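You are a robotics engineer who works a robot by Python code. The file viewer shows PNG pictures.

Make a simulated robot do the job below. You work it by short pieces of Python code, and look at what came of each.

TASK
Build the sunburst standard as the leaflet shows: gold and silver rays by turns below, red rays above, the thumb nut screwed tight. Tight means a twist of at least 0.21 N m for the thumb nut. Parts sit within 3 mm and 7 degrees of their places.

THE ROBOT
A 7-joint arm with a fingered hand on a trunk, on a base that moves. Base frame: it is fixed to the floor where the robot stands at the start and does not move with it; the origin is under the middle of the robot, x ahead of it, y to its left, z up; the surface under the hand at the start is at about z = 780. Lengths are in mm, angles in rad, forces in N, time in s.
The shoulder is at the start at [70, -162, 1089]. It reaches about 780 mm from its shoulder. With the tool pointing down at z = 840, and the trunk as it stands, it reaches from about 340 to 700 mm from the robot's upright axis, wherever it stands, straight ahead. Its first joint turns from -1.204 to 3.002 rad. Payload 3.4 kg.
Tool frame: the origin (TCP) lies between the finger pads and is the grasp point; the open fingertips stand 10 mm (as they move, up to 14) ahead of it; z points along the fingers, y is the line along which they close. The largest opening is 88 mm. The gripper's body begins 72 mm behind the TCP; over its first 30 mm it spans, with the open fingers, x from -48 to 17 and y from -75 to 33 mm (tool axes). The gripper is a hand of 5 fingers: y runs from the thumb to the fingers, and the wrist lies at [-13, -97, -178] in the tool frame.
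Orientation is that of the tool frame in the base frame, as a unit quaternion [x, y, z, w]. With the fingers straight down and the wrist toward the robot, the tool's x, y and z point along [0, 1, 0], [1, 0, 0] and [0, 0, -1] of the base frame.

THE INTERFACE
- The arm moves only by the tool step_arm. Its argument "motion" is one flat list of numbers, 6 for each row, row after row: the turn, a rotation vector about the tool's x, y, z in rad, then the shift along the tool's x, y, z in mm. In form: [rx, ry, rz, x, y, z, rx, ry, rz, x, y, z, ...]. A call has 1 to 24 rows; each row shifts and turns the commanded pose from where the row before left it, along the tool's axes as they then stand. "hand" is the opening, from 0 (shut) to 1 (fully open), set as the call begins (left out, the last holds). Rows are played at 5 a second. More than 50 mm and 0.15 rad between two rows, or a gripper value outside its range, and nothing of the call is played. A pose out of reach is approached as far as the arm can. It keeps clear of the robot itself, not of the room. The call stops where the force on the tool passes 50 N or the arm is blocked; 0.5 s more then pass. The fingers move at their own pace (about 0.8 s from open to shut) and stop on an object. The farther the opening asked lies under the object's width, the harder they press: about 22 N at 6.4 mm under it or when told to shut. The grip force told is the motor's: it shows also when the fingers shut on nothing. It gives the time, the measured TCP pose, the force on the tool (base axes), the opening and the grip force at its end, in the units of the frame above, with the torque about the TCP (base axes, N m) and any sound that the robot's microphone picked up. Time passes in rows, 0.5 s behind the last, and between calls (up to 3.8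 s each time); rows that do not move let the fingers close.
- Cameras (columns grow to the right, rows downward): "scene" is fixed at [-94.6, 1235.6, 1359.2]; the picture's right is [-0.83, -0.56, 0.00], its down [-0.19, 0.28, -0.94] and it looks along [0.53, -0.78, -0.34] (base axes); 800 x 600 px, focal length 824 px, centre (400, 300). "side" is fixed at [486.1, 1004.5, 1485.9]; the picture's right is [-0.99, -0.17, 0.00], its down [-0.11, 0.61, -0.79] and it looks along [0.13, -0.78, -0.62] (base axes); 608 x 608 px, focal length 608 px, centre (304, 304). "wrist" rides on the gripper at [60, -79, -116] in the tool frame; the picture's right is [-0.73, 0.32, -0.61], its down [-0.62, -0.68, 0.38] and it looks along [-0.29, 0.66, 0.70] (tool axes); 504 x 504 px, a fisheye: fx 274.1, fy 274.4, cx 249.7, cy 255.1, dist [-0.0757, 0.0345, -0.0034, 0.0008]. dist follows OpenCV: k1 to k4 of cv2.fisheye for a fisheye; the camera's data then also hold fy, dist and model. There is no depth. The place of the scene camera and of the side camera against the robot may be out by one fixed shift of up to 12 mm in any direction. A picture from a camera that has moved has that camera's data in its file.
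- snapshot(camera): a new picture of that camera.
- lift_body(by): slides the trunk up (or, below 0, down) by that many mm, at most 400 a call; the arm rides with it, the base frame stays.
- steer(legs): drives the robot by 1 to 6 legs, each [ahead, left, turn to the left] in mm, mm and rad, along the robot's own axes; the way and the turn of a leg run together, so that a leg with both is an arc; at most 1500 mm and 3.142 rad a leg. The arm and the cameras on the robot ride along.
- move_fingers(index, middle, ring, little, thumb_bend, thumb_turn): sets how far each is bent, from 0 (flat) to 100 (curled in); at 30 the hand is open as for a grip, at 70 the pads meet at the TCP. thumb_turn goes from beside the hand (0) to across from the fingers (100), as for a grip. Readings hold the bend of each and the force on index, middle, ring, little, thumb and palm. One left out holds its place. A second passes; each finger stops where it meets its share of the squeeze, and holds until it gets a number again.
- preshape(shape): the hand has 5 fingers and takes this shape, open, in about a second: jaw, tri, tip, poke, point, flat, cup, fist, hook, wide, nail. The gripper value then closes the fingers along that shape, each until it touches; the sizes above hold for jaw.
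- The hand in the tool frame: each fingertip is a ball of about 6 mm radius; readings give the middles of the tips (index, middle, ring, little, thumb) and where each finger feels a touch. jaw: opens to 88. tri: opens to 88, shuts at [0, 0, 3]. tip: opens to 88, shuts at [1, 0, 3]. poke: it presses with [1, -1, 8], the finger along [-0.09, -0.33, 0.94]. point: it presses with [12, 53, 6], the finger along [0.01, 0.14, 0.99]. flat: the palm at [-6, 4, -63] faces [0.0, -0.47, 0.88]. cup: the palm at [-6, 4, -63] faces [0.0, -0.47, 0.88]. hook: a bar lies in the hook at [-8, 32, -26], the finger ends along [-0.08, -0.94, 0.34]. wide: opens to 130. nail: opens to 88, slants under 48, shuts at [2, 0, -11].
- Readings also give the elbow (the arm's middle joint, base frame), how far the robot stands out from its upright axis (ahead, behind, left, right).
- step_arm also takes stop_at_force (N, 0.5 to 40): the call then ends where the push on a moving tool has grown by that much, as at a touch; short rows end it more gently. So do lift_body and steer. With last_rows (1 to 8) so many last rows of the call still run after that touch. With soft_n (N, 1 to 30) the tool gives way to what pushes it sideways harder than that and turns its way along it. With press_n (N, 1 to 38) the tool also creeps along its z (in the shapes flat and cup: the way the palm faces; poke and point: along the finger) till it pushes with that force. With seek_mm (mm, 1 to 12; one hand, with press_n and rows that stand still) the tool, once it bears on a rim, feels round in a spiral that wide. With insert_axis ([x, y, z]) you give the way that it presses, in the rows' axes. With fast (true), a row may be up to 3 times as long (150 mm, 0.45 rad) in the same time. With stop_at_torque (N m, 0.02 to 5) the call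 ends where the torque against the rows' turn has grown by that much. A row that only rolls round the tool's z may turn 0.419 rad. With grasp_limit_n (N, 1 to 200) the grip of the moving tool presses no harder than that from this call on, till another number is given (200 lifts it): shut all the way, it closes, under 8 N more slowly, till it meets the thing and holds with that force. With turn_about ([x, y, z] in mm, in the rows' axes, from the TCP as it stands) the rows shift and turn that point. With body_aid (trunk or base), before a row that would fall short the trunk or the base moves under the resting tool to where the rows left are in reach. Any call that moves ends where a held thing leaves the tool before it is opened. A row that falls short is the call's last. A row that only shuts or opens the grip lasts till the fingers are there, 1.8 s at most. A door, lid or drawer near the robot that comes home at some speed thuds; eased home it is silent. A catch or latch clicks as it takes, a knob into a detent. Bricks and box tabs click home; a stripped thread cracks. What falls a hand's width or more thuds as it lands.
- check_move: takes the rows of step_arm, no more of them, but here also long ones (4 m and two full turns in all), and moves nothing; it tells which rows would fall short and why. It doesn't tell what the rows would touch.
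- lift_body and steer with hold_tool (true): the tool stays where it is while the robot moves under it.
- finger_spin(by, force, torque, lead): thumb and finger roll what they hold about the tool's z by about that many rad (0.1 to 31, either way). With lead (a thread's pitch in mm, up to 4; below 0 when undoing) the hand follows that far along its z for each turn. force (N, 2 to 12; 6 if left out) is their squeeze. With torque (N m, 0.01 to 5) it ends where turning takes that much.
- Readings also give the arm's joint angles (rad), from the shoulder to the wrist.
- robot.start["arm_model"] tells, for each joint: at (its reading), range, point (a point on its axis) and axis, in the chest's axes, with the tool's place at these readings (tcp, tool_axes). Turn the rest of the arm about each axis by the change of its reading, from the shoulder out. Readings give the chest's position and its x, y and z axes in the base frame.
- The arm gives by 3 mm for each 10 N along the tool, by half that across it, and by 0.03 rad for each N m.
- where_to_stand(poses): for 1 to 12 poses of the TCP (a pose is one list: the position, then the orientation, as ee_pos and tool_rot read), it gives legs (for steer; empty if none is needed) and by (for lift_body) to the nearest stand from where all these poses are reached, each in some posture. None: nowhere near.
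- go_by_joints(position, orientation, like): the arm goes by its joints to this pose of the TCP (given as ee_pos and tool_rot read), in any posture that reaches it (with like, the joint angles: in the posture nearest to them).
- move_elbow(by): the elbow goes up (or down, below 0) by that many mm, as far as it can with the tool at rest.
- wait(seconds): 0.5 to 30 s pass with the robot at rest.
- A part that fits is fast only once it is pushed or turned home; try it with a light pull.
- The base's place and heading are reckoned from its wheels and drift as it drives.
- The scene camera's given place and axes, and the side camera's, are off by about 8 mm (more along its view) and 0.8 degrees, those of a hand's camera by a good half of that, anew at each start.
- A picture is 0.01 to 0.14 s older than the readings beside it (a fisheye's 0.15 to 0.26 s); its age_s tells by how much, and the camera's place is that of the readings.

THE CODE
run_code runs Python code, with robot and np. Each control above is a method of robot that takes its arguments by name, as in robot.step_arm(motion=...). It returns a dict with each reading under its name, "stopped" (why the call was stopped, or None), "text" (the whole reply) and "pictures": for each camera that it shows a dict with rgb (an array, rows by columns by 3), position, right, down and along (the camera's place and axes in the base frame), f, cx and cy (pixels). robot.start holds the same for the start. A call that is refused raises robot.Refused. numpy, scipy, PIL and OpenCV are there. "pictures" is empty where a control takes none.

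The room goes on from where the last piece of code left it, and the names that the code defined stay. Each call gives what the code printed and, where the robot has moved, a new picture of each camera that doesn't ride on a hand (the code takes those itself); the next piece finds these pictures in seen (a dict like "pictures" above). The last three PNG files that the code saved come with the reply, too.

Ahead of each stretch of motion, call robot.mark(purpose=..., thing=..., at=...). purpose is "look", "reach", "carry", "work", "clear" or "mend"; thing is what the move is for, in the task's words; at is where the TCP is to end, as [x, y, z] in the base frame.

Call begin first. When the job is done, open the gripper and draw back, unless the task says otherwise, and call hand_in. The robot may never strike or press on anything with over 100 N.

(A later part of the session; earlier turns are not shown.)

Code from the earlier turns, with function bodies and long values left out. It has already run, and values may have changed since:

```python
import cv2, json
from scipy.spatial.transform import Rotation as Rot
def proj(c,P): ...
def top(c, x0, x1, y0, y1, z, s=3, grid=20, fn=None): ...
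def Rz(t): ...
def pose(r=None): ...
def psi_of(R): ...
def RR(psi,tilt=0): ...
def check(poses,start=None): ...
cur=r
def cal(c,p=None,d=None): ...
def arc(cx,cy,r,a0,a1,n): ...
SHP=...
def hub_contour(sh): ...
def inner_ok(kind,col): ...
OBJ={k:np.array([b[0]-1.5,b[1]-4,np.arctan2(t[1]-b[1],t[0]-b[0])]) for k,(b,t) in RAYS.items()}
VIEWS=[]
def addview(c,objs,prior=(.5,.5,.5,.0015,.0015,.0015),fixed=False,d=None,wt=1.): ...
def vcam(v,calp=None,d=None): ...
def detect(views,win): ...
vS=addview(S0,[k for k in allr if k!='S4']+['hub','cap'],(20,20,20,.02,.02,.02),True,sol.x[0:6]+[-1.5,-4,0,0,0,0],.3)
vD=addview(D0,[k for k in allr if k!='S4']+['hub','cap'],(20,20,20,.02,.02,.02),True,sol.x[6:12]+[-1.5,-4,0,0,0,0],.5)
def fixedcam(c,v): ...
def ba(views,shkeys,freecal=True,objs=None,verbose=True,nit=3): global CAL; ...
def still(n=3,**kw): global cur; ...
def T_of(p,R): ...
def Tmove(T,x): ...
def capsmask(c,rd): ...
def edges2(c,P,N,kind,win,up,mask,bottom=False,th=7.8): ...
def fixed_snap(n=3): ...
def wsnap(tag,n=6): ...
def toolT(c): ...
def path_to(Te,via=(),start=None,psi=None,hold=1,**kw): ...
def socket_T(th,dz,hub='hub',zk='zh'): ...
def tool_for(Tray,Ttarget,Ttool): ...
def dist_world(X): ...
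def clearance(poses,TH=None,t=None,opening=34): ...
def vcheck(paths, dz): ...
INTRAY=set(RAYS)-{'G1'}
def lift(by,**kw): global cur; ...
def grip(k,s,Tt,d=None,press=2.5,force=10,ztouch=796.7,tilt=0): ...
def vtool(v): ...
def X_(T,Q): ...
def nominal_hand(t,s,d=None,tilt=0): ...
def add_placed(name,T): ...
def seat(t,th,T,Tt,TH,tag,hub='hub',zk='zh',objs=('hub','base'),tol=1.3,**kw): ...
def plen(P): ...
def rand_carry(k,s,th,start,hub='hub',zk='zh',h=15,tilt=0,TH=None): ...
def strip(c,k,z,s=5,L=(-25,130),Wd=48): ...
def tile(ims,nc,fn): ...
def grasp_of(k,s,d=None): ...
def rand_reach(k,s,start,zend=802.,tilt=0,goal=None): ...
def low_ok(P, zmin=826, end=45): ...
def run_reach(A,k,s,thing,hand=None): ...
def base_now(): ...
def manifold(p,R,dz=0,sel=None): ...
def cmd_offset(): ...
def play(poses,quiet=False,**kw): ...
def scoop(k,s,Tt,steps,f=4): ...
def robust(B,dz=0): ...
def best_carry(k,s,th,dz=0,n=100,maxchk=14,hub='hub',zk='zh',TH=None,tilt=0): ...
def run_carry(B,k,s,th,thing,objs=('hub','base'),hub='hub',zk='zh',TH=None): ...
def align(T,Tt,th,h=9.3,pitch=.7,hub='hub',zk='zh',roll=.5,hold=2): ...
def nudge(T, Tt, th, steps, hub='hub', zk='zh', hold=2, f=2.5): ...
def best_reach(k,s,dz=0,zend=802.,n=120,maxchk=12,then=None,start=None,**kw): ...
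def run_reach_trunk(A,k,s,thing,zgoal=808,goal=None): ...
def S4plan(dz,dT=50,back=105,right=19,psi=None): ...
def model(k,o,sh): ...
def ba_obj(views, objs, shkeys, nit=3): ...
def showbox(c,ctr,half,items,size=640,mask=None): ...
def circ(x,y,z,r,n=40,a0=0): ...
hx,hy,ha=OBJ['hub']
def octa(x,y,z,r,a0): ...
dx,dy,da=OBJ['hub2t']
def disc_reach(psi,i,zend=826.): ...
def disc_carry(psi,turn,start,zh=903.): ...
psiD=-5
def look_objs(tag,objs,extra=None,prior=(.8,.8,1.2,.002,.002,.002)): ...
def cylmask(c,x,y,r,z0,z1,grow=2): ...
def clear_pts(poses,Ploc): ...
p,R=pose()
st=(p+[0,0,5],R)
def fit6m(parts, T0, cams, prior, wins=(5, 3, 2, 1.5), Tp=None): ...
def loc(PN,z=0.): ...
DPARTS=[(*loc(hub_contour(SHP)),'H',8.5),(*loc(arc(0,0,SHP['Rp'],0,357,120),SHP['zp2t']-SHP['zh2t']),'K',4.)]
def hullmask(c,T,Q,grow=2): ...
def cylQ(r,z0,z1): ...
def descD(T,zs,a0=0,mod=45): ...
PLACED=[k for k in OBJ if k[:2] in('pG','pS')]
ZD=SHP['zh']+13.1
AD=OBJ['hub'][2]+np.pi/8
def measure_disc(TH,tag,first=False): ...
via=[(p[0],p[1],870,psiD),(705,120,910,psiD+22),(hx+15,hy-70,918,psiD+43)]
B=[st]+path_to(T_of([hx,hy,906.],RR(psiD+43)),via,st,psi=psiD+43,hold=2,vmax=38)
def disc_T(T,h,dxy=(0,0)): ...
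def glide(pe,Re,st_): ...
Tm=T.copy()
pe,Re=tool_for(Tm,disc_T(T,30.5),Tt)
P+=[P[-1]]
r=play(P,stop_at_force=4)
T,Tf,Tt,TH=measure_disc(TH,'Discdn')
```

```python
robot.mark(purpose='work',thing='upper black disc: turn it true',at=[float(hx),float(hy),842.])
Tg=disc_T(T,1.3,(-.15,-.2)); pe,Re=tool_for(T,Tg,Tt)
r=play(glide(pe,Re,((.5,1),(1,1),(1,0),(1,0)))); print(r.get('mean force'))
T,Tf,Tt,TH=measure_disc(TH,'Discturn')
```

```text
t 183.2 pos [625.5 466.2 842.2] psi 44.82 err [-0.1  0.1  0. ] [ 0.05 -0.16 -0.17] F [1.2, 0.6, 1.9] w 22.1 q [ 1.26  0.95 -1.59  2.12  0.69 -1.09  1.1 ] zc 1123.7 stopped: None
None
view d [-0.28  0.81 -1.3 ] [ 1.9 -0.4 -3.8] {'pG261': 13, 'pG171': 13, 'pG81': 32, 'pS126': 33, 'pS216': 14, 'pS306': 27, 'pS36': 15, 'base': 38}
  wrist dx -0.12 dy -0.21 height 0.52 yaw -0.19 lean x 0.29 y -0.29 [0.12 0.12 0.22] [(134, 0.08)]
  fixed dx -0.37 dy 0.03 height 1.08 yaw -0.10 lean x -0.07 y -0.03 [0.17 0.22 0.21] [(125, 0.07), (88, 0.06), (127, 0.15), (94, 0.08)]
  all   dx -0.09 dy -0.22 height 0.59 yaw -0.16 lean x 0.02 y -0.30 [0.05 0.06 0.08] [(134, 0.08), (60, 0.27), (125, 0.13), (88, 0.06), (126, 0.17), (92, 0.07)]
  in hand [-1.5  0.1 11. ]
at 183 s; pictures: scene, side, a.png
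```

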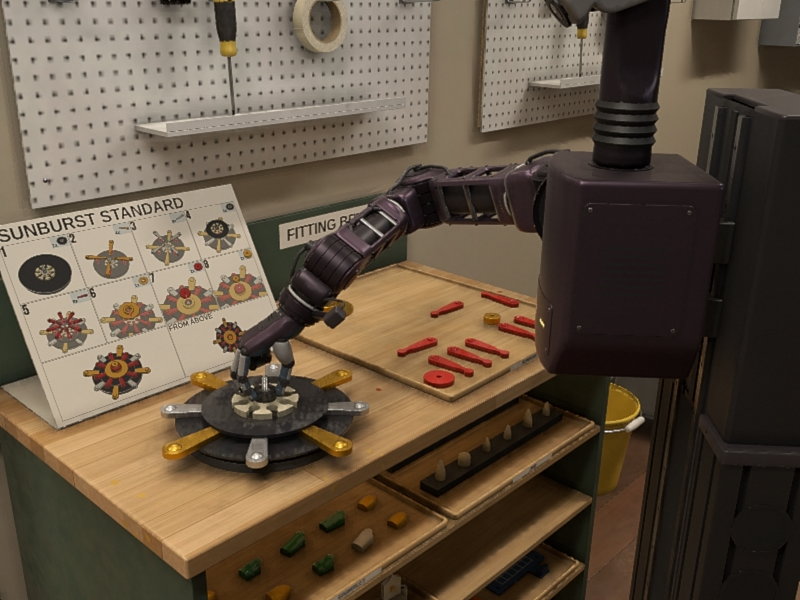

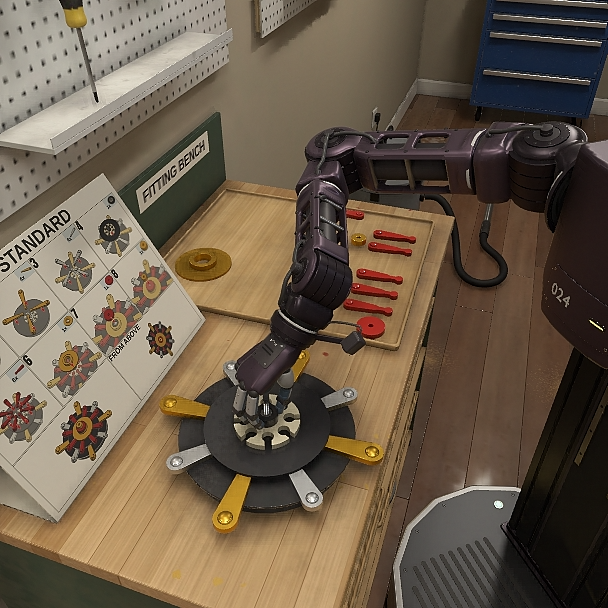

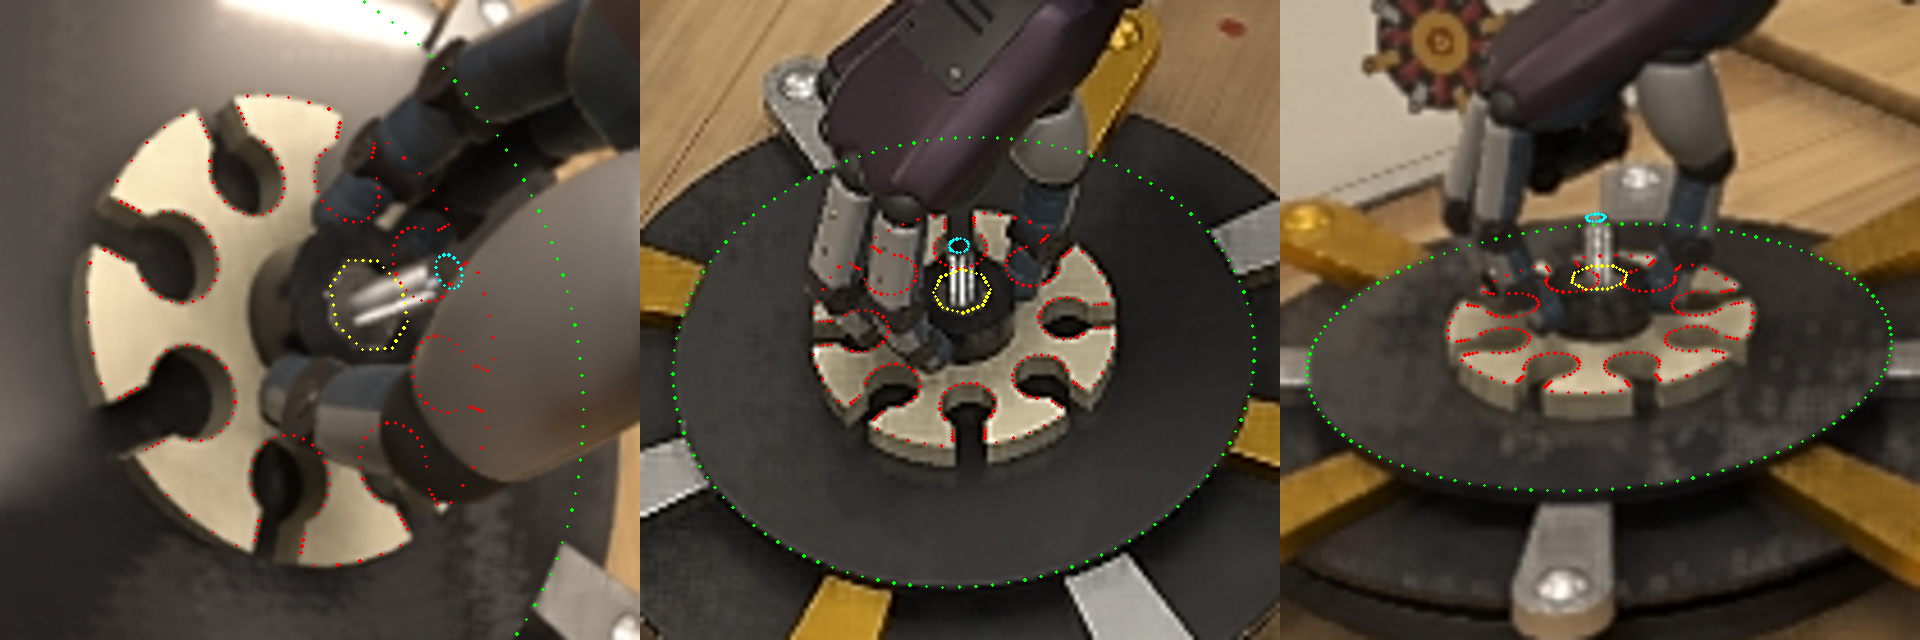

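```python
p,R=pose(); robot.mark(purpose='clear',thing='upper black disc',at=[float(p[0]),float(p[1]),930.])
r=still(2,hand=0.46)
vrel=None
T,Tf,Tt,TH=measure_disc(TH,'Discrel'); vrel=VIEWS[-1]
```

```text
t 184.8 [624.2, 466.7, 840.6] F [0.4, 0.7, 0.5] M [-0.02, 0.01, -0.02] w 39.6 grip 0.1 [0.0, 0.1, 0.0, 0.0, 0.1, 0.1] tips [[6.4, 24.2, 2.8], [-7.1, 25.7, 2.9], [0.4, -24.9, 1.8]] touch None None {'mean force': [-0.04, -0.08, 1.55]}
view d [ 0.51  0.49 -0.73] [ 2.3 -0.4 -2.3] {'pG261': 14, 'pG171': 12, 'pG81': 36, 'pS126': 33, 'pS216': 16, 'pS306': 27, 'pS36': 15, 'base': 37}
  wrist dx -0.25 dy -0.05 height 0.54 yaw -0.07 lean x 0.12 y -0.09 [0.13 0.13 0.23] [(117, 0.09)]
  fixed dx -0.40 dy 0.01 height 1.07 yaw 0.11 lean x -0.05 y -0.07 [0.18 0.23 0.22] [(107, 0.07), (85, 0.08), (104, 0.17), (92, 0.05)]
  all   dx -0.27 dy -0.06 height 0.71 yaw 0.02 lean x -0.05 y -0.20 [0.05 0.06 0.09] [(117, 0.1), (60, 0.33), (109, 0.1), (84, 0.06), (102, 0.2), (92, 0.11)]
  in hand [-1.9  0.2  9.8]
at 185 s; pictures: scene, side, a.png
```

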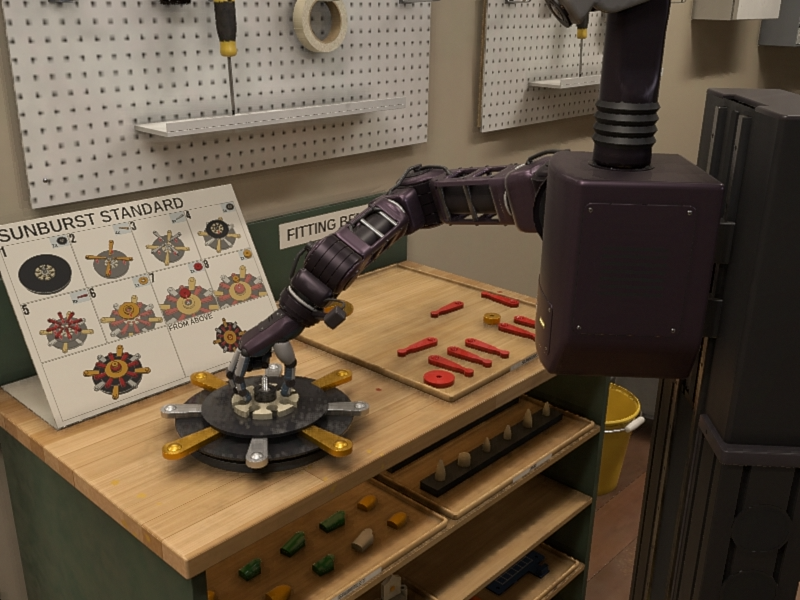

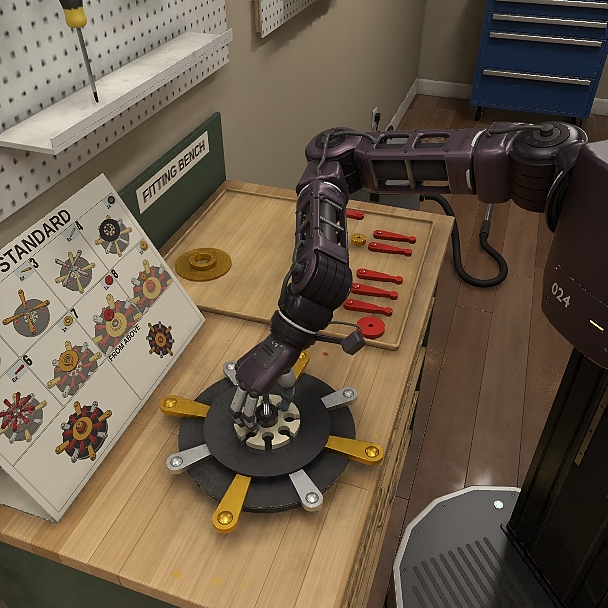

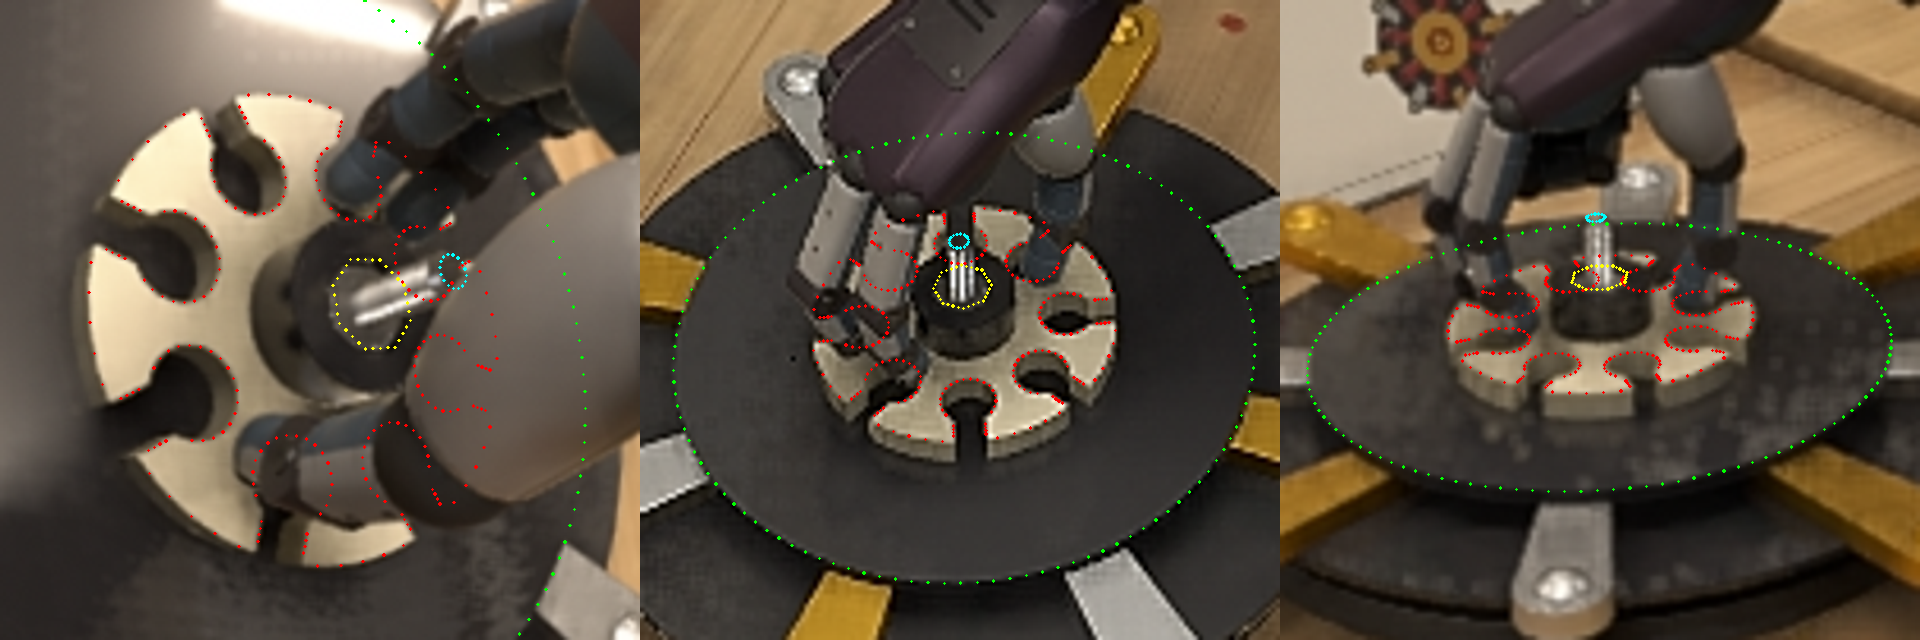

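```python
OBJ['hub2']=np.array([hx-.35,hy,AD+np.radians(.07)]); SHP['zh2']=ZD+1.0; SHP['dz2']=SHP['zh2']-SHP['zh']-.3; OBJ['plate2']=OBJ['hub2'].copy(); SHP['zp2']=SHP['zh2']-8.9
LOWADD=16
_dw=dist_world
def dist_world(X):
    d=_dw(X); rr=np.hypot(X[:,0]-hx,X[:,1]-hy); d['post']=np.minimum(d['post'],np.hypot(np.maximum(rr-15,0),np.maximum(X[:,2]-846,0))); return d
def postmask(c,grow=2):
    return cylmask(c,hx,hy,15.3,830,846,grow)|cylmask(c,hx,hy,4.5,845,867,grow)
_io=inner_ok
def inner_ok(kind,col):
    if kind=='R':
        r,g,b=col.T; return (r>95)&(g/r<0.66)&(b/(g+1)>0.55)&((g/r<0.5)|(b/(g+1)>0.78))
    return _io(kind,col)
for k in sorted(INTRAY): print(k,OBJ[k][:2].round(1),[ (np.round(grasp_of(k,s)[0]),round(grasp_of(k,s)[1])) for s in (1,-1)])
Dn,Sn=fixed_snap(); cD=fixedcam(Dn,vD); cS=fixedcam(Sn,vS)
tile([top(cD,390,720,-240,260,794,s=2)],1,'a.png')
```

```text
R1 [468.  156.1] [(array([511., 149.]), 86), (array([511., 149.]), -104)]
R2 [459.9 106.8] [(array([503., 100.]), 86), (array([503., 100.]), -104)]
R3 [451.7  57.5] [(array([495.,  50.]), 85), (array([495.,  50.]), -105)]
R4 [435.7 -41.8] [(array([479., -49.]), 86), (array([479., -49.]), -104)]
R5 [427.7 -91.2] [(array([471., -98.]), 86), (array([471., -98.]), -104)]
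R6 [600.2 152. ] [(array([590., 109.]), -9), (array([590., 109.]), 161)]
R7 [644.7 -34.9] [(array([637., -78.]), -4), (array([637., -78.]), 166)]
R8 [ 616.8 -189.5] [(array([ 574., -181.]), -96), (array([ 574., -181.]), 74)]
at 185 s; pictures: a.png
```

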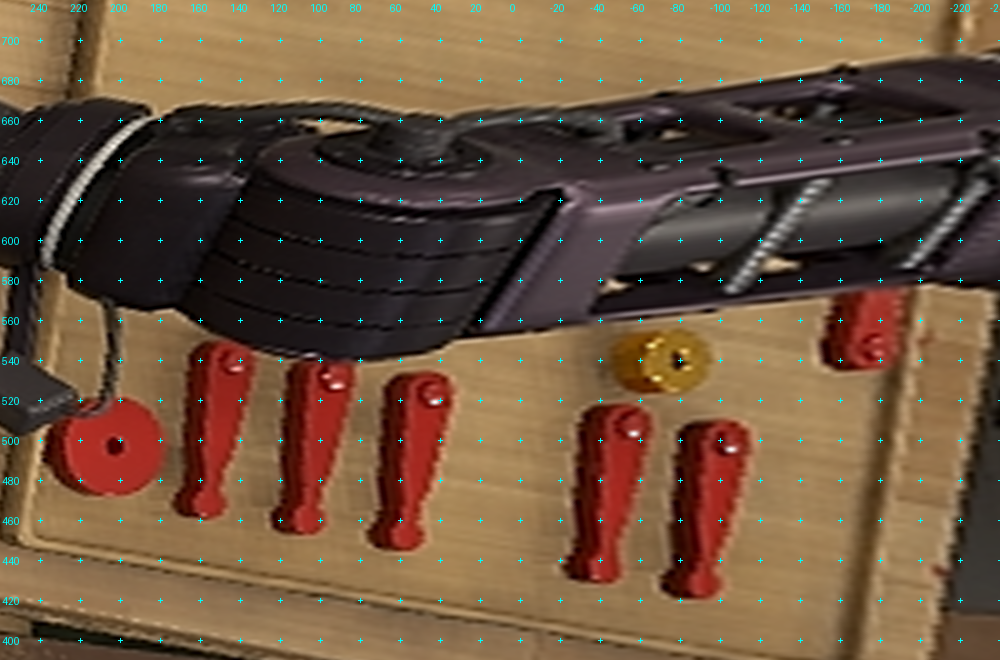

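```python
import time
H2=dict(hub='hub2',zk='zh2')
def eval_pair(k,s,th,dz,start=None,nA=5,nB=6):
    p,R=pose(); st_=start or (p+[0,0,dz],R); CA=[]
    for i in range(50):
        A,via=rand_reach(k,s,st_,zend=798.)
        if low_ok([st_]+A): CA.append((len(A)+plen(A)/100,A))
    CA.sort(key=lambda x:x[0]); Aok=None; why=''
    for sc,A in CA[:nA]+CA[nA::5]:
        why=vcheck([A],dz)
        if not why: Aok=A; break
    if Aok is None: return 'reach fails '+why[:90]
    CB=[]; st2=Aok[-1]; TH0=nominal_hand('R',s)
    for i in range(60):
        B,via=rand_carry(k,s,th,st2,h=17,**H2)
        if low_ok([st2]+B,end=60): CB.append((len(B)+plen(B)/100,B))
    CB.sort(key=lambda x:x[0]); m=0
    for sc,B in CB:
        cl=clearance(B,TH0,'R',24)
        if min(cl.values())<8: continue
        why=vcheck([Aok,B+[(B[-1][0]-[0,0,18],B[-1][1])]],dz); m+=1
        if not why: return 'ok %d+%d rows, try %d, post %d'%(len(Aok),len(B),m,cl['post'])
        if m>=nB*2: break
    return 'carry fails (%d) '%m+why[:90]
t0=time.time()
for k,s,th in [('R2',1,58.5),('R1',1,13.5),('R3',1,328.5),('R7',1,283.5),('R7',1,238.5),('R8',1,238.5),('R6',-1,193.5),('R4',-1,103.5),('R5',-1,148.5),('R4',-1,148.5),('R6',-1,148.5),('R4',1,103.5),('R6',1,193.5)]:
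    print(k,s,th,eval_pair(k,s,th,86),round(time.time()-t0))
```

```text
R2 1 58.5 ok 12+17 rows, try 1, post 8 1
R1 1 13.5 ok 11+15 rows, try 1, post 8 2
R3 1 328.5 ok 13+16 rows, try 1, post 8 3
R7 1 283.5 ok 16+17 rows, try 1, post 8 4
R7 1 238.5 ok 16+17 rows, try 1, post 9 5
R8 1 238.5 ok 20+20 rows, try 7, post 9 14
R6 -1 193.5 ok 17+15 rows, try 1, post 9 16
R4 -1 103.5 ok 21+25 rows, try 4, post 9 23
R5 -1 148.5 ok 22+26 rows, try 3, post 9 29
R4 -1 148.5 ok 22+26 rows, try 3, post 9 34
R6 -1 148.5 ok 17+19 rows, try 1, post 9 35
R4 1 103.5 carry fails (12) row 17, 18, 19, 20, 21, 22, 23, 24 (row 17: joint 3, 6 at its end (1 is at the shoulder);  57
R6 1 193.5 carry fails (12) row 17, 18, 19, 20, 21, 22 (row 17: joint 6, 7 at its end (1 is at the shoulder); short by 69
at 185 s; pictures: scene, side
```

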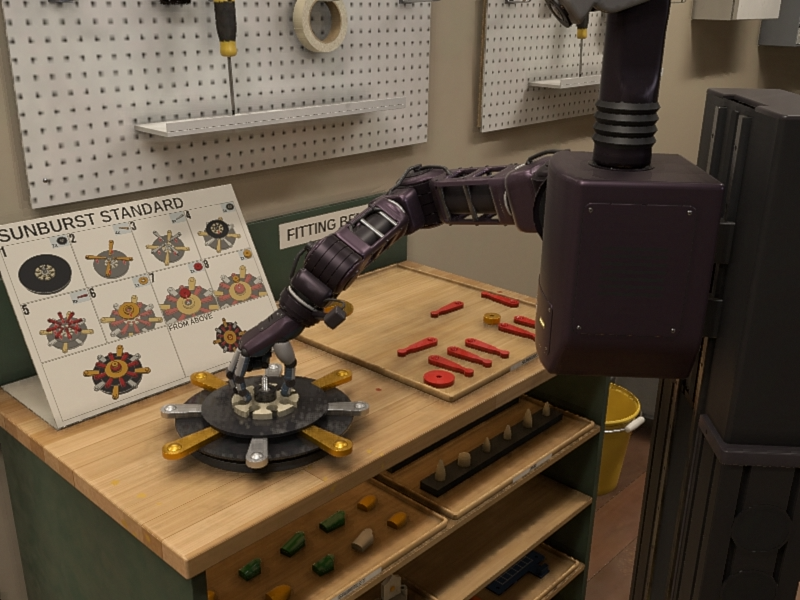

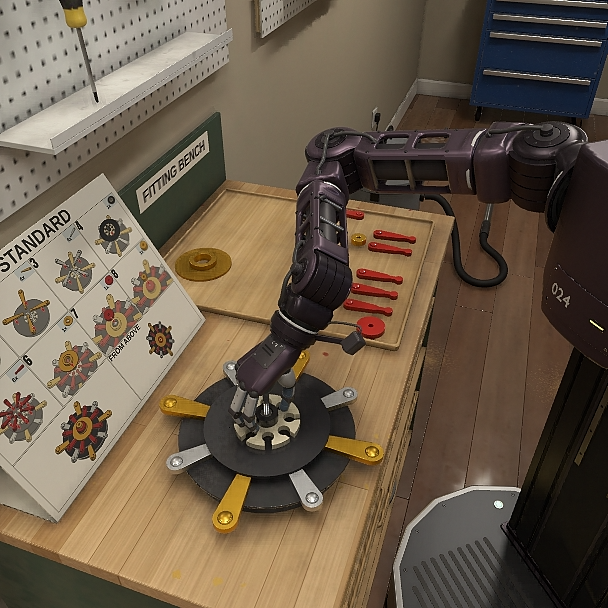

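```python
def best_carry2(k,s,th,dz=0,n=140,maxchk=20,h=16.5,out=1.5,tilt=0,TH=None):
    p,R=pose(); st_=(p+[0,0,dz],R); TH0=nominal_hand(k[0],s,None,tilt) if TH is None else TH; THo=TH0@T_of([-out,0,0],np.eye(3)); C=[]
    for i in range(n):
        B,via=rand_carry(k,s,th,st_,h=h,TH=THo,tilt=tilt,**H2)
        if low_ok([st_]+B,end=60): C.append((len(B)+plen(B)/100,np.round(via)[:,:4].tolist(),B))
    C.sort(key=lambda x:x[0]); m=0
    for sc,par,B in C:
        cl=clearance(B,TH0,k[0],24)
        if min(cl.values())<8.5 or min(clearance(B[:-4],TH0,k[0],24).values())<16: continue
        c_=robust(B+[(B[-1][0]-[0,0,h],B[-1][1])],dz); m+=1; print('carry',dz,round(sc,1),par,cl['post'],c_)
        if not c_: return B
        if m>=maxchk: break
lift(85.)
A=best_reach('R2',1,zend=806.)
print(np.array([[*q,psi_of(Q)] for q,Q in A]).round(0))
v,Tt=run_reach(A,'R2',1,'red ray',hand=0.33)
tile([strip(vcam(v),'R2',794)],1,'b.png')
```

```text
lift [625.9, 468.1, 923.8] [146.4, 345.0, 1210.7] None
reach 0 16.0 [[596.0, 292.0, 869.0, 76.0], [503.0, 100.0, 847.0, 86.0]] 35 
[[623. 449. 918.  48.]
 [616. 412. 907.  54.]
 [608. 375. 896.  60.]
 [599. 338. 886.  66.]
 [589. 301. 877.  71.]
 [577. 264. 869.  75.]
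 [563. 227. 862.  79.]
 [547. 191. 857.  81.]
 [530. 156. 851.  83.]
 [514. 122. 839.  84.]
 [505. 102. 819.  85.]
 [503. 100. 806.  86.]]
12 {'post': 35, 'leaflet': 198, 'wall': 306}
t 189.4 pos [501.2  96.4 808.5] psi 85.64 err [-2.1 -3.2  2.5] [-0.   -0.11  0.09] F [0.0, -0.3, 0.5] w 29.6 q [ 1.46  1.9  -2.39  1.84  2.42 -0.56 -1.88] zc 1208.6 stopped: None
elbow [358.3, -59.3, 1198.4] [[7.2, 19.8, 3.5], [-6.8, 21.0, 3.6], [0.8, -21.4, 2.2]]
view d [ 0.32  0.33 -0.21] [-0.  -0.9 -0.7] {'R3': 73, 'R2': 49, 'R1': 40, 'R6': 26, 'cap': 56}
[501.7  96.7 808.3] [503.3  99.6] 85.6
at 189 s; pictures: scene, side, a.png, b.png
```

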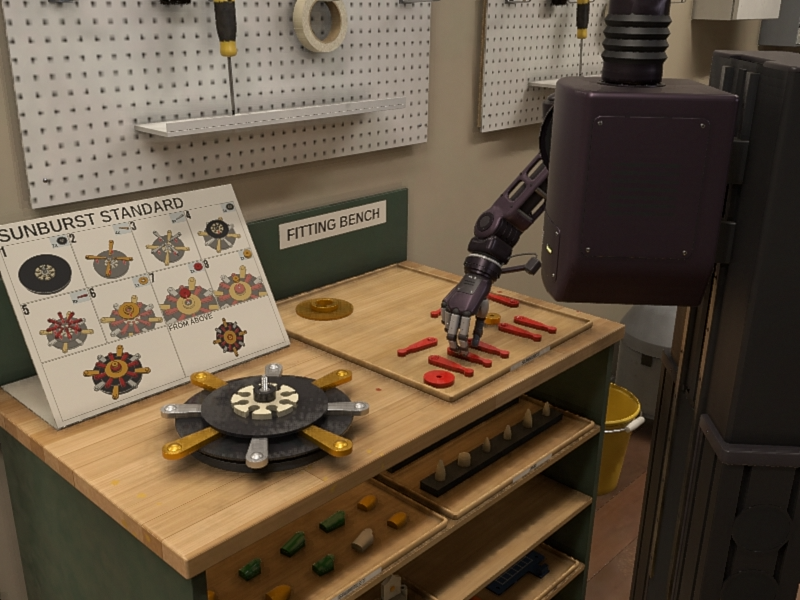

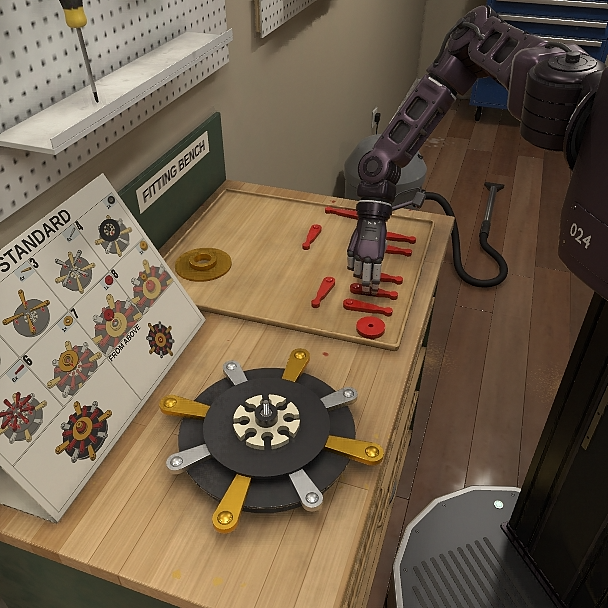

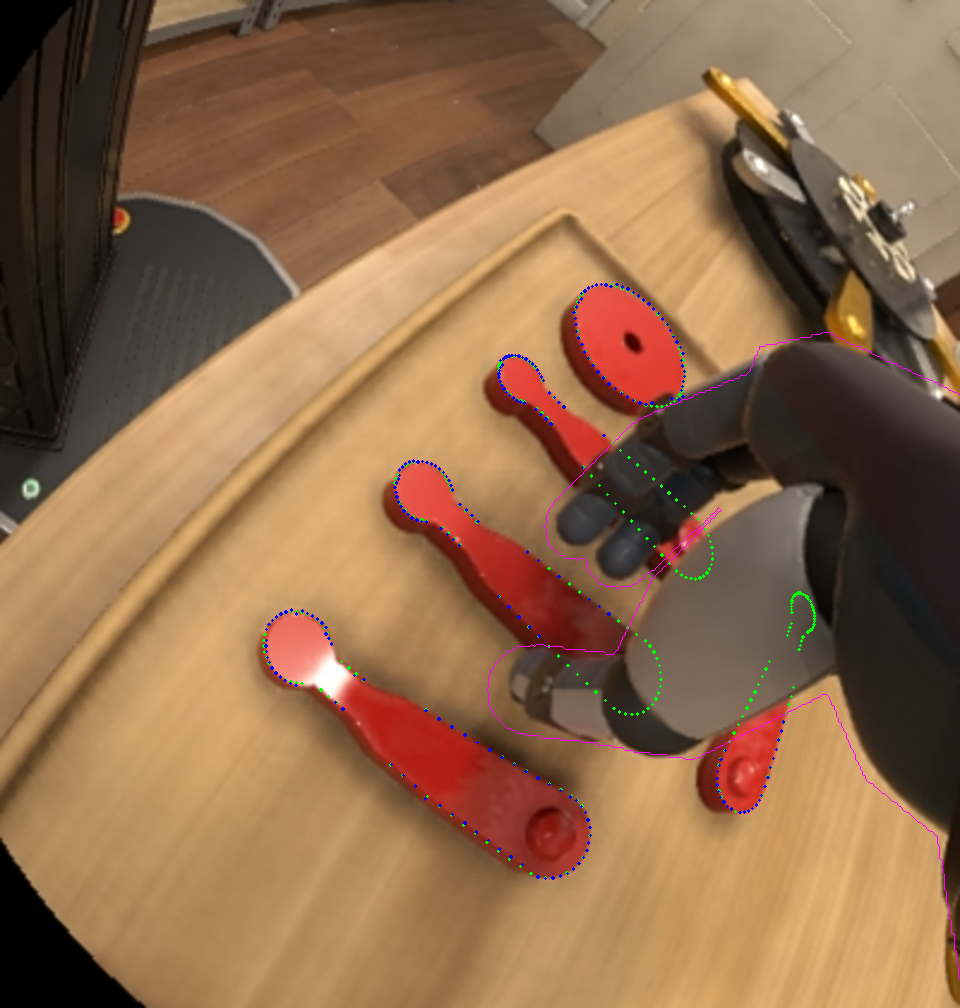

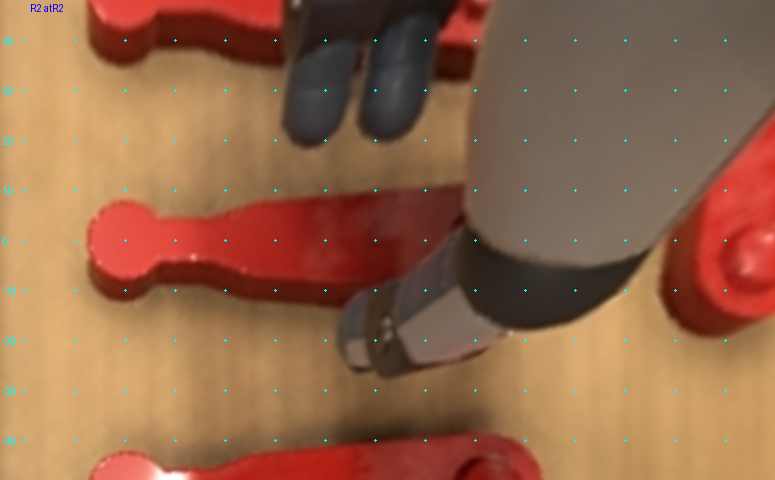

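```python
r=grip('R2',1,Tt,ztouch=796.0)
assert r['finger forces'][4]>5
th=58.5; Ts=socket_T(th,0,**H2); B=best_carry2('R2',1,th)
print(np.array([[*q,psi_of(Q)] for q,Q in B]).round(0))
T,Tt,TH,v,cams=run_carry(B,'R2',1,th,'red ray',objs=('hub2',),**H2)
```

```text
t 191.8 [503.1, 101.3, 796.0] F [0.0, 0.7, 0.4] M [0.03, -0.02, -0.02] w 29.6 grip 0.1 [0.0, 1.2, 0.0, 0.0, 0.0, 0.0] tips [[7.2, 19.8, 3.5], [-7.2, 20.9, 2.9], [0.8, -21.4, 2.2]] touch [None, [-10.7, 19.3, 9.5], None, None, None] None {'mean force': [0.09, 0.1, 0.08]}
t 193.8 [502.7, 101.1, 796.0] F [-0.2, 0.6, 0.9] M [0.03, -0.04, 0.0] w 12.8 grip 10.1 [3.9, 7.2, 0.0, 0.0, 9.7, 0.0] tips [[7.0, 11.5, 2.6], [-7.3, 11.4, 3.8], [0.2, -14.4, 2.1]] touch [[7.2, 7.3, 2.0], [-8.3, 8.1, 5.0], None, None, [0.1, -11.1, 2.0]] None {'mean force': [-0.16, -0.29, 1.77]}
carry 0 23.5 [[503.0, 101.0, 845.0, 86.0], [681.0, 259.0, 855.0, 102.0], [680.0, 556.0, 908.0, 151.0]] 10 +14 (row 18: joint 5, 6 at its end (1 is at the shoulder); short
carry 0 23.5 [[503.0, 101.0, 845.0, 86.0], [677.0, 298.0, 867.0, 131.0], [681.0, 558.0, 914.0, 151.0]] 10 +14 (row 18: joint 5, 6 at its end (1 is at the shoulder); short
carry 0 23.7 [[503.0, 101.0, 845.0, 86.0], [739.0, 352.0, 878.0, 148.0], [684.0, 563.0, 887.0, 151.0]] 10 +0 (row 11: joint 5, 6 at its end (1 is at the shoulder); short
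carry 0 24.4 [[503.0, 101.0, 845.0, 86.0], [621.0, 223.0, 879.0, 126.0], [686.0, 423.0, 863.0, 171.0], [683.0, 561.0, 872.0, 151.0]] 10 +0 (row 13: joint 5, 6 at its end (1 is at the shoulder); short
carry 0 24.4 [[503.0, 101.0, 845.0, 86.0], [731.0, 318.0, 876.0, 159.0], [674.0, 547.0, 866.0, 151.0]] 10 +0 (row 12: joint 5, 6 at its end (1 is at the shoulder); short
carry 0 24.4 [[503.0, 101.0, 845.0, 86.0], [590.0, 260.0, 850.0, 128.0], [630.0, 479.0, 914.0, 160.0], [680.0, 556.0, 891.0, 151.0]] 10 +14 (row 15: joint 5, 6 at its end (1 is at the shoulder); short
carry 0 24.4 [[503.0, 101.0, 845.0, 86.0], [686.0, 286.0, 857.0, 144.0], [674.0, 546.0, 913.0, 151.0]] 10 +14 (row 19: joint 5, 6 at its end (1 is at the shoulder); short
carry 0 24.6 [[503.0, 101.0, 845.0, 86.0], [640.0, 331.0, 878.0, 124.0], [730.0, 437.0, 870.0, 158.0], [672.0, 543.0, 898.0, 151.0]] 10 +0 (row 12: joint 5, 6 at its end (1 is at the shoulder); short
carry 0 24.7 [[503.0, 101.0, 845.0, 86.0], [728.0, 262.0, 879.0, 103.0], [678.0, 553.0, 899.0, 151.0]] 10 +14 (row 19: joint 5, 6 at its end (1 is at the shoulder); short
carry 0 24.7 [[503.0, 101.0, 845.0, 86.0], [668.0, 276.0, 858.0, 137.0], [736.0, 473.0, 910.0, 166.0], [672.0, 543.0, 879.0, 151.0]] 10 +0 (row 11: joint 5, 6 at its end (1 is at the shoulder); short
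carry 0 24.8 [[503.0, 101.0, 845.0, 86.0], [594.0, 346.0, 869.0, 123.0], [739.0, 410.0, 864.0, 145.0], [672.0, 543.0, 913.0, 151.0]] 10 +0 (row 12: joint 5, 6 at its end (1 is at the shoulder); short
carry 0 24.8 [[503.0, 101.0, 845.0, 86.0], [727.0, 228.0, 851.0, 113.0], [674.0, 547.0, 909.0, 151.0]] 10 +14 (row 19: joint 5, 6 at its end (1 is at the shoulder); short
carry 0 24.8 [[503.0, 101.0, 845.0, 86.0], [759.0, 336.0, 879.0, 143.0], [669.0, 449.0, 870.0, 165.0], [684.0, 563.0, 883.0, 151.0]] 10 +0 (row 10: joint 5, 6 at its end (1 is at the shoulder); short
carry 0 25.0 [[503.0, 101.0, 845.0, 86.0], [752.0, 238.0, 860.0, 93.0], [674.0, 546.0, 913.0, 151.0]] 10 +14 (row 19: joint 5, 6 at its end (1 is at the shoulder); short
carry 0 25.4 [[503.0, 101.0, 845.0, 86.0], [672.0, 354.0, 870.0, 165.0], [681.0, 422.0, 914.0, 158.0], [675.0, 548.0, 884.0, 151.0]] 10 +14 (row 20: joint 5, 6 at its end (1 is at the shoulder); short
carry 0 25.4 [[503.0, 101.0, 845.0, 86.0], [692.0, 294.0, 869.0, 159.0], [680.0, 556.0, 898.0, 151.0]] 10 +14 (row 16: joint 5, 6 at its end (1 is at the shoulder); short
carry 0 25.5 [[503.0, 101.0, 845.0, 86.0], [621.0, 228.0, 868.0, 124.0], [678.0, 437.0, 866.0, 179.0], [685.0, 565.0, 889.0, 151.0]] 10 +0 (row 13: joint 3, 5, 6 at its end (1 is at the shoulder); sh
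carry 0 25.6 [[503.0, 101.0, 845.0, 86.0], [627.0, 251.0, 861.0, 122.0], [726.0, 463.0, 906.0, 179.0], [672.0, 543.0, 886.0, 151.0]] 10 +0 (row 12: joint 3, 5, 6 at its end (1 is at the shoulder); sh
carry 0 25.6 [[503.0, 101.0, 845.0, 86.0], [639.0, 300.0, 879.0, 134.0], [725.0, 407.0, 911.0, 171.0], [671.0, 542.0, 900.0, 151.0]] 10 +0 (row 12: joint 3, 5, 6 at its end (1 is at the shoulder); sh
carry 0 25.7 [[503.0, 101.0, 845.0, 86.0], [719.0, 344.0, 878.0, 164.0], [712.0, 462.0, 907.0, 145.0], [680.0, 557.0, 871.0, 151.0]] 10 +0 (row 11: joint 3, 5, 6 at its end (1 is at the shoulder); sh
Traceback (most recent call last):
  File "code111", line 5, in <module>
    print(np.array([[*q,psi_of(Q)] for q,Q in B]).round(0))
                                              ^
TypeError: 'NoneType' object is not iterable
at 194 s; pictures: scene, side
```

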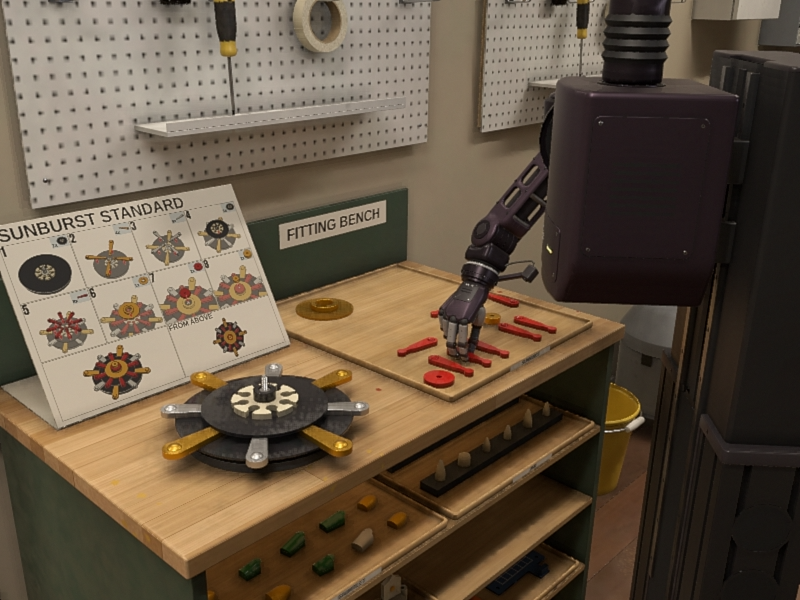

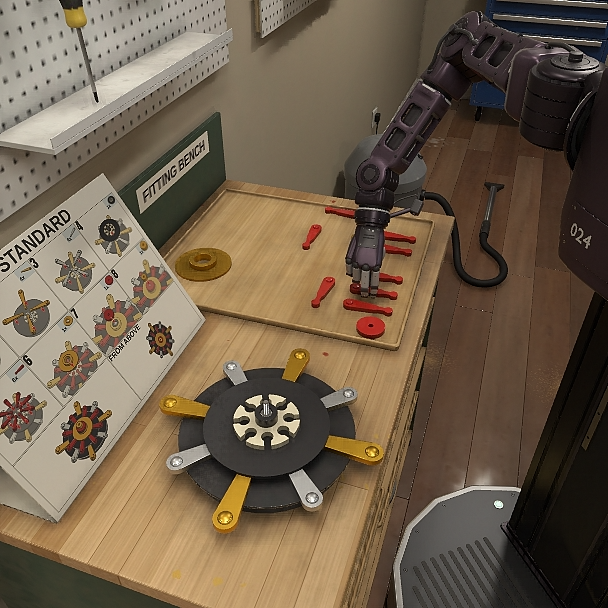

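```python
th=13.5; Ts=socket_T(th,0,**H2); B=best_carry2('R2',1,th)
print(np.array([[*q,psi_of(Q)] for q,Q in B]).round(0))
T,Tt,TH,v,cams=run_carry(B,'R2',1,th,'red ray',objs=('hub2',),**H2)
```

```text
carry 0 20.8 [[503.0, 101.0, 845.0, 86.0], [636.0, 289.0, 869.0, 93.0], [717.0, 489.0, 884.0, 106.0]] 10 
[[503. 101. 802.  86.]
 [507. 107. 821.  86.]
 [527. 135. 842.  87.]
 [550. 167. 852.  88.]
 [573. 201. 858.  89.]
 [596. 235. 862.  91.]
 [618. 269. 866.  92.]
 [638. 305. 869.  94.]
 [656. 342. 873.  96.]
 [673. 379. 876.  99.]
 [688. 418. 878. 101.]
 [701. 456. 875. 104.]
 [705. 483. 861. 106.]
 [700. 485. 848. 106.]
 [700. 485. 848. 106.]
 [700. 485. 848. 106.]]
t 197.7 pos [702.9 485.7 843.4] psi 105.74 err [ 2.6  0.4 -4.5] [-0.18  0.44 -0.16] F [0.7, 0.0, -1.4] w 13.7 q [ 1.29  0.67 -1.77  1.1   2.21 -0.82 -1.25] zc 1208.6 stopped: None
[3.4, 6.5, 0.1, 0.0, 10.0, 0.0] [[7.6, 7.1, 2.5], [-6.6, 8.3, 2.9], None, None, [-0.5, -11.1, 1.6]] elbow [585.6, 213.3, 1130.9]
view d [ 0.41 -0.08  0.86] [ 0.  -0.6  1. ] {'hub2': 159}
  wrist  offset along 5.24 across 1.15 height 14.94 yaw -2.31 pitch(ball down+) -2.72 roll -0.63 [0.16 0.77 1.11] [(42, 0.19)]
  fixed  offset along 5.02 across 1.06 height 14.49 yaw -2.32 pitch(ball down+) -1.49 roll -3.96 [0.37 0.55 0.52] [(37, 0.15), (42, 0.14)]
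  all    offset along 5.14 across 1.30 height 14.72 yaw -2.70 pitch(ball down+) -2.11 roll -1.37 [0.13 0.12 0.15] [(41, 0.23), (38, 0.13), (41, 0.29)]
  in hand: ball [43.3  2.  -0.5] grasp pt [-0.5 -2.   0.8]
at 198 s; pictures: scene, side, a.png
```

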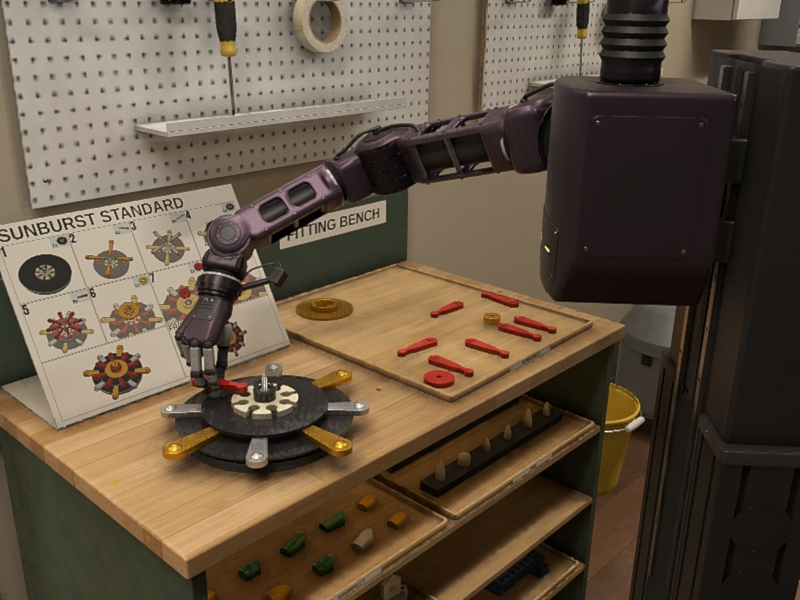

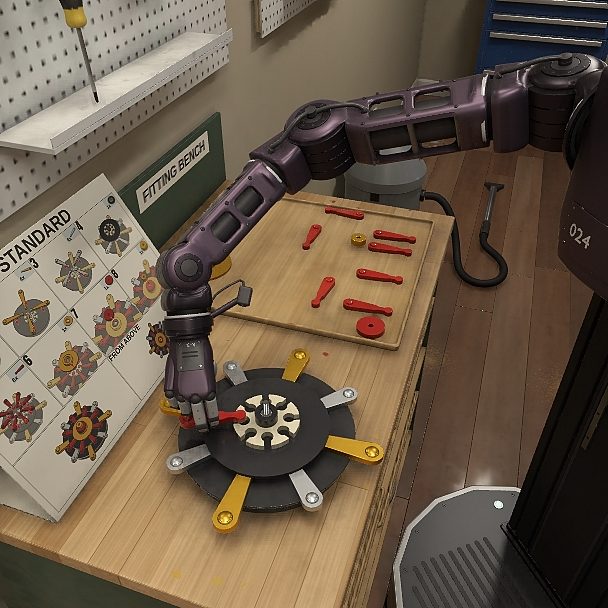

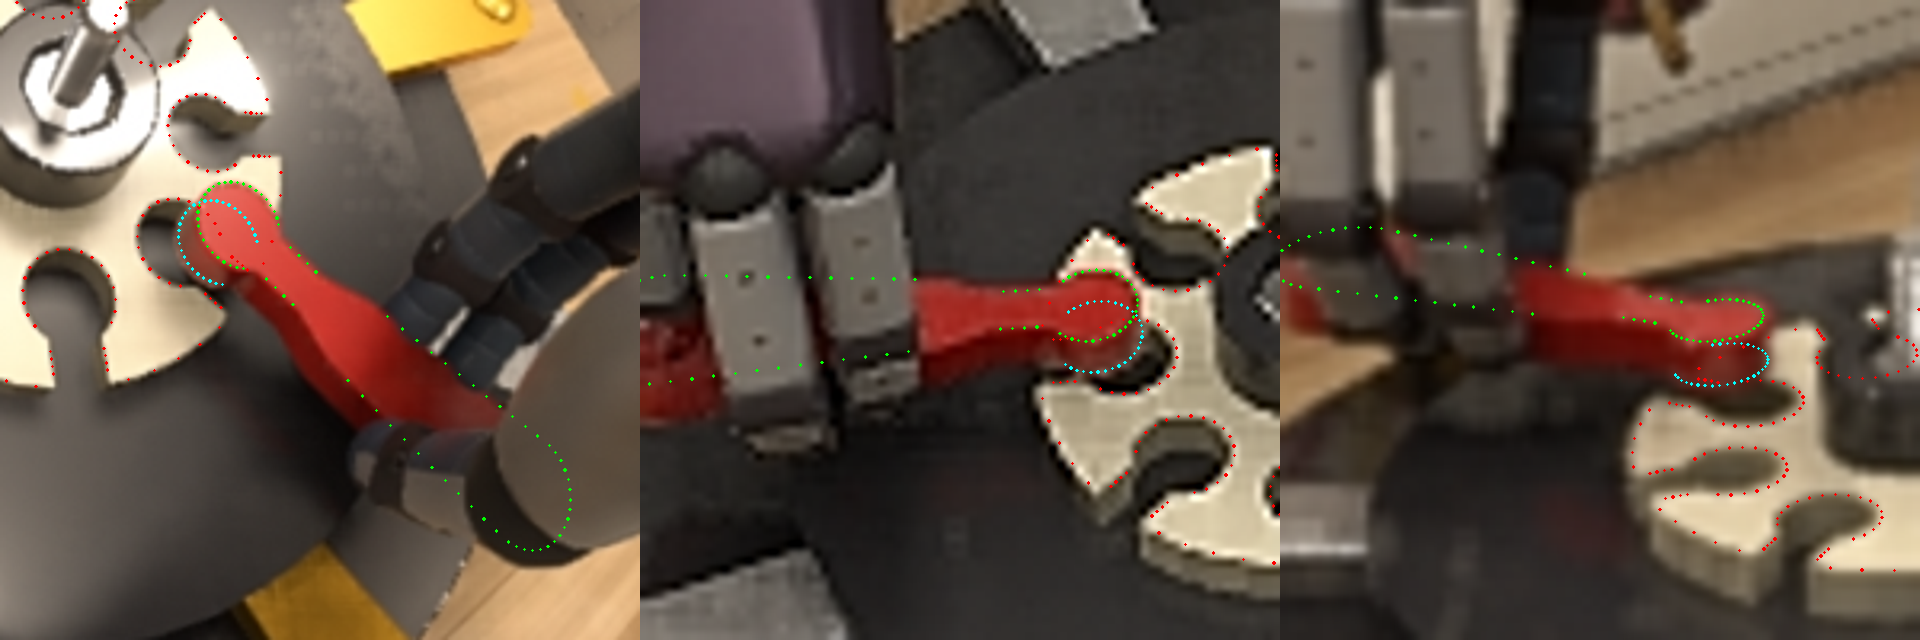

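```python
O2=dict(objs=('hub2',),**H2)
T,Tt,TH,ok=seat('R',th,T,Tt,TH,'R2',**O2); print(ok)
v=VIEWS[-1]; showbox(vcam(v),np.array([hx,hy,845.]),22,[(octa(hx,hy,843.3,7.9,AD),(0,255,0)),(octa(OBJ['hub2'][0],OBJ['hub2'][1],845.3,8.6,OBJ['hub2'][2]),(255,0,0))],700).save('b.png')
```

```text
t 199.6 pos [696.7 484.5 842.5] psi 108.42 err [-1.  -0.7  2.4] [-0.05 -0.12 -0.01] F [-0.4, 0.2, -1.3] w 12.4 q [ 1.28  0.69 -1.76  1.17  2.18 -0.78 -1.29] zc 1208.6 stopped: None
view d [ 0.94 -0.84 -0.65] [-1.  -1.4  1.9] {'hub2': 161}
  wrist  offset along -1.11 across -3.48 height 11.13 yaw 2.29 pitch(ball down+) -0.57 roll 1.19 [0.17 0.69 1.07] [(41, 0.1)]
  fixed  offset along -0.70 across -0.90 height 9.63 yaw 0.40 pitch(ball down+) 0.57 roll -1.59 [0.35 0.6  0.54] [(39, 0.11), (44, 0.16)]
  all    offset along -0.88 across -1.83 height 8.68 yaw 1.28 pitch(ball down+) 1.05 roll 2.65 [0.12 0.11 0.16] [(41, 0.21), (38, 0.23), (44, 0.18)]
  in hand: ball [43.4  1.5  0.8] grasp pt [-0.5 -1.4  1.9]
False
at 200 s; pictures: scene, side, a.png, b.png
```

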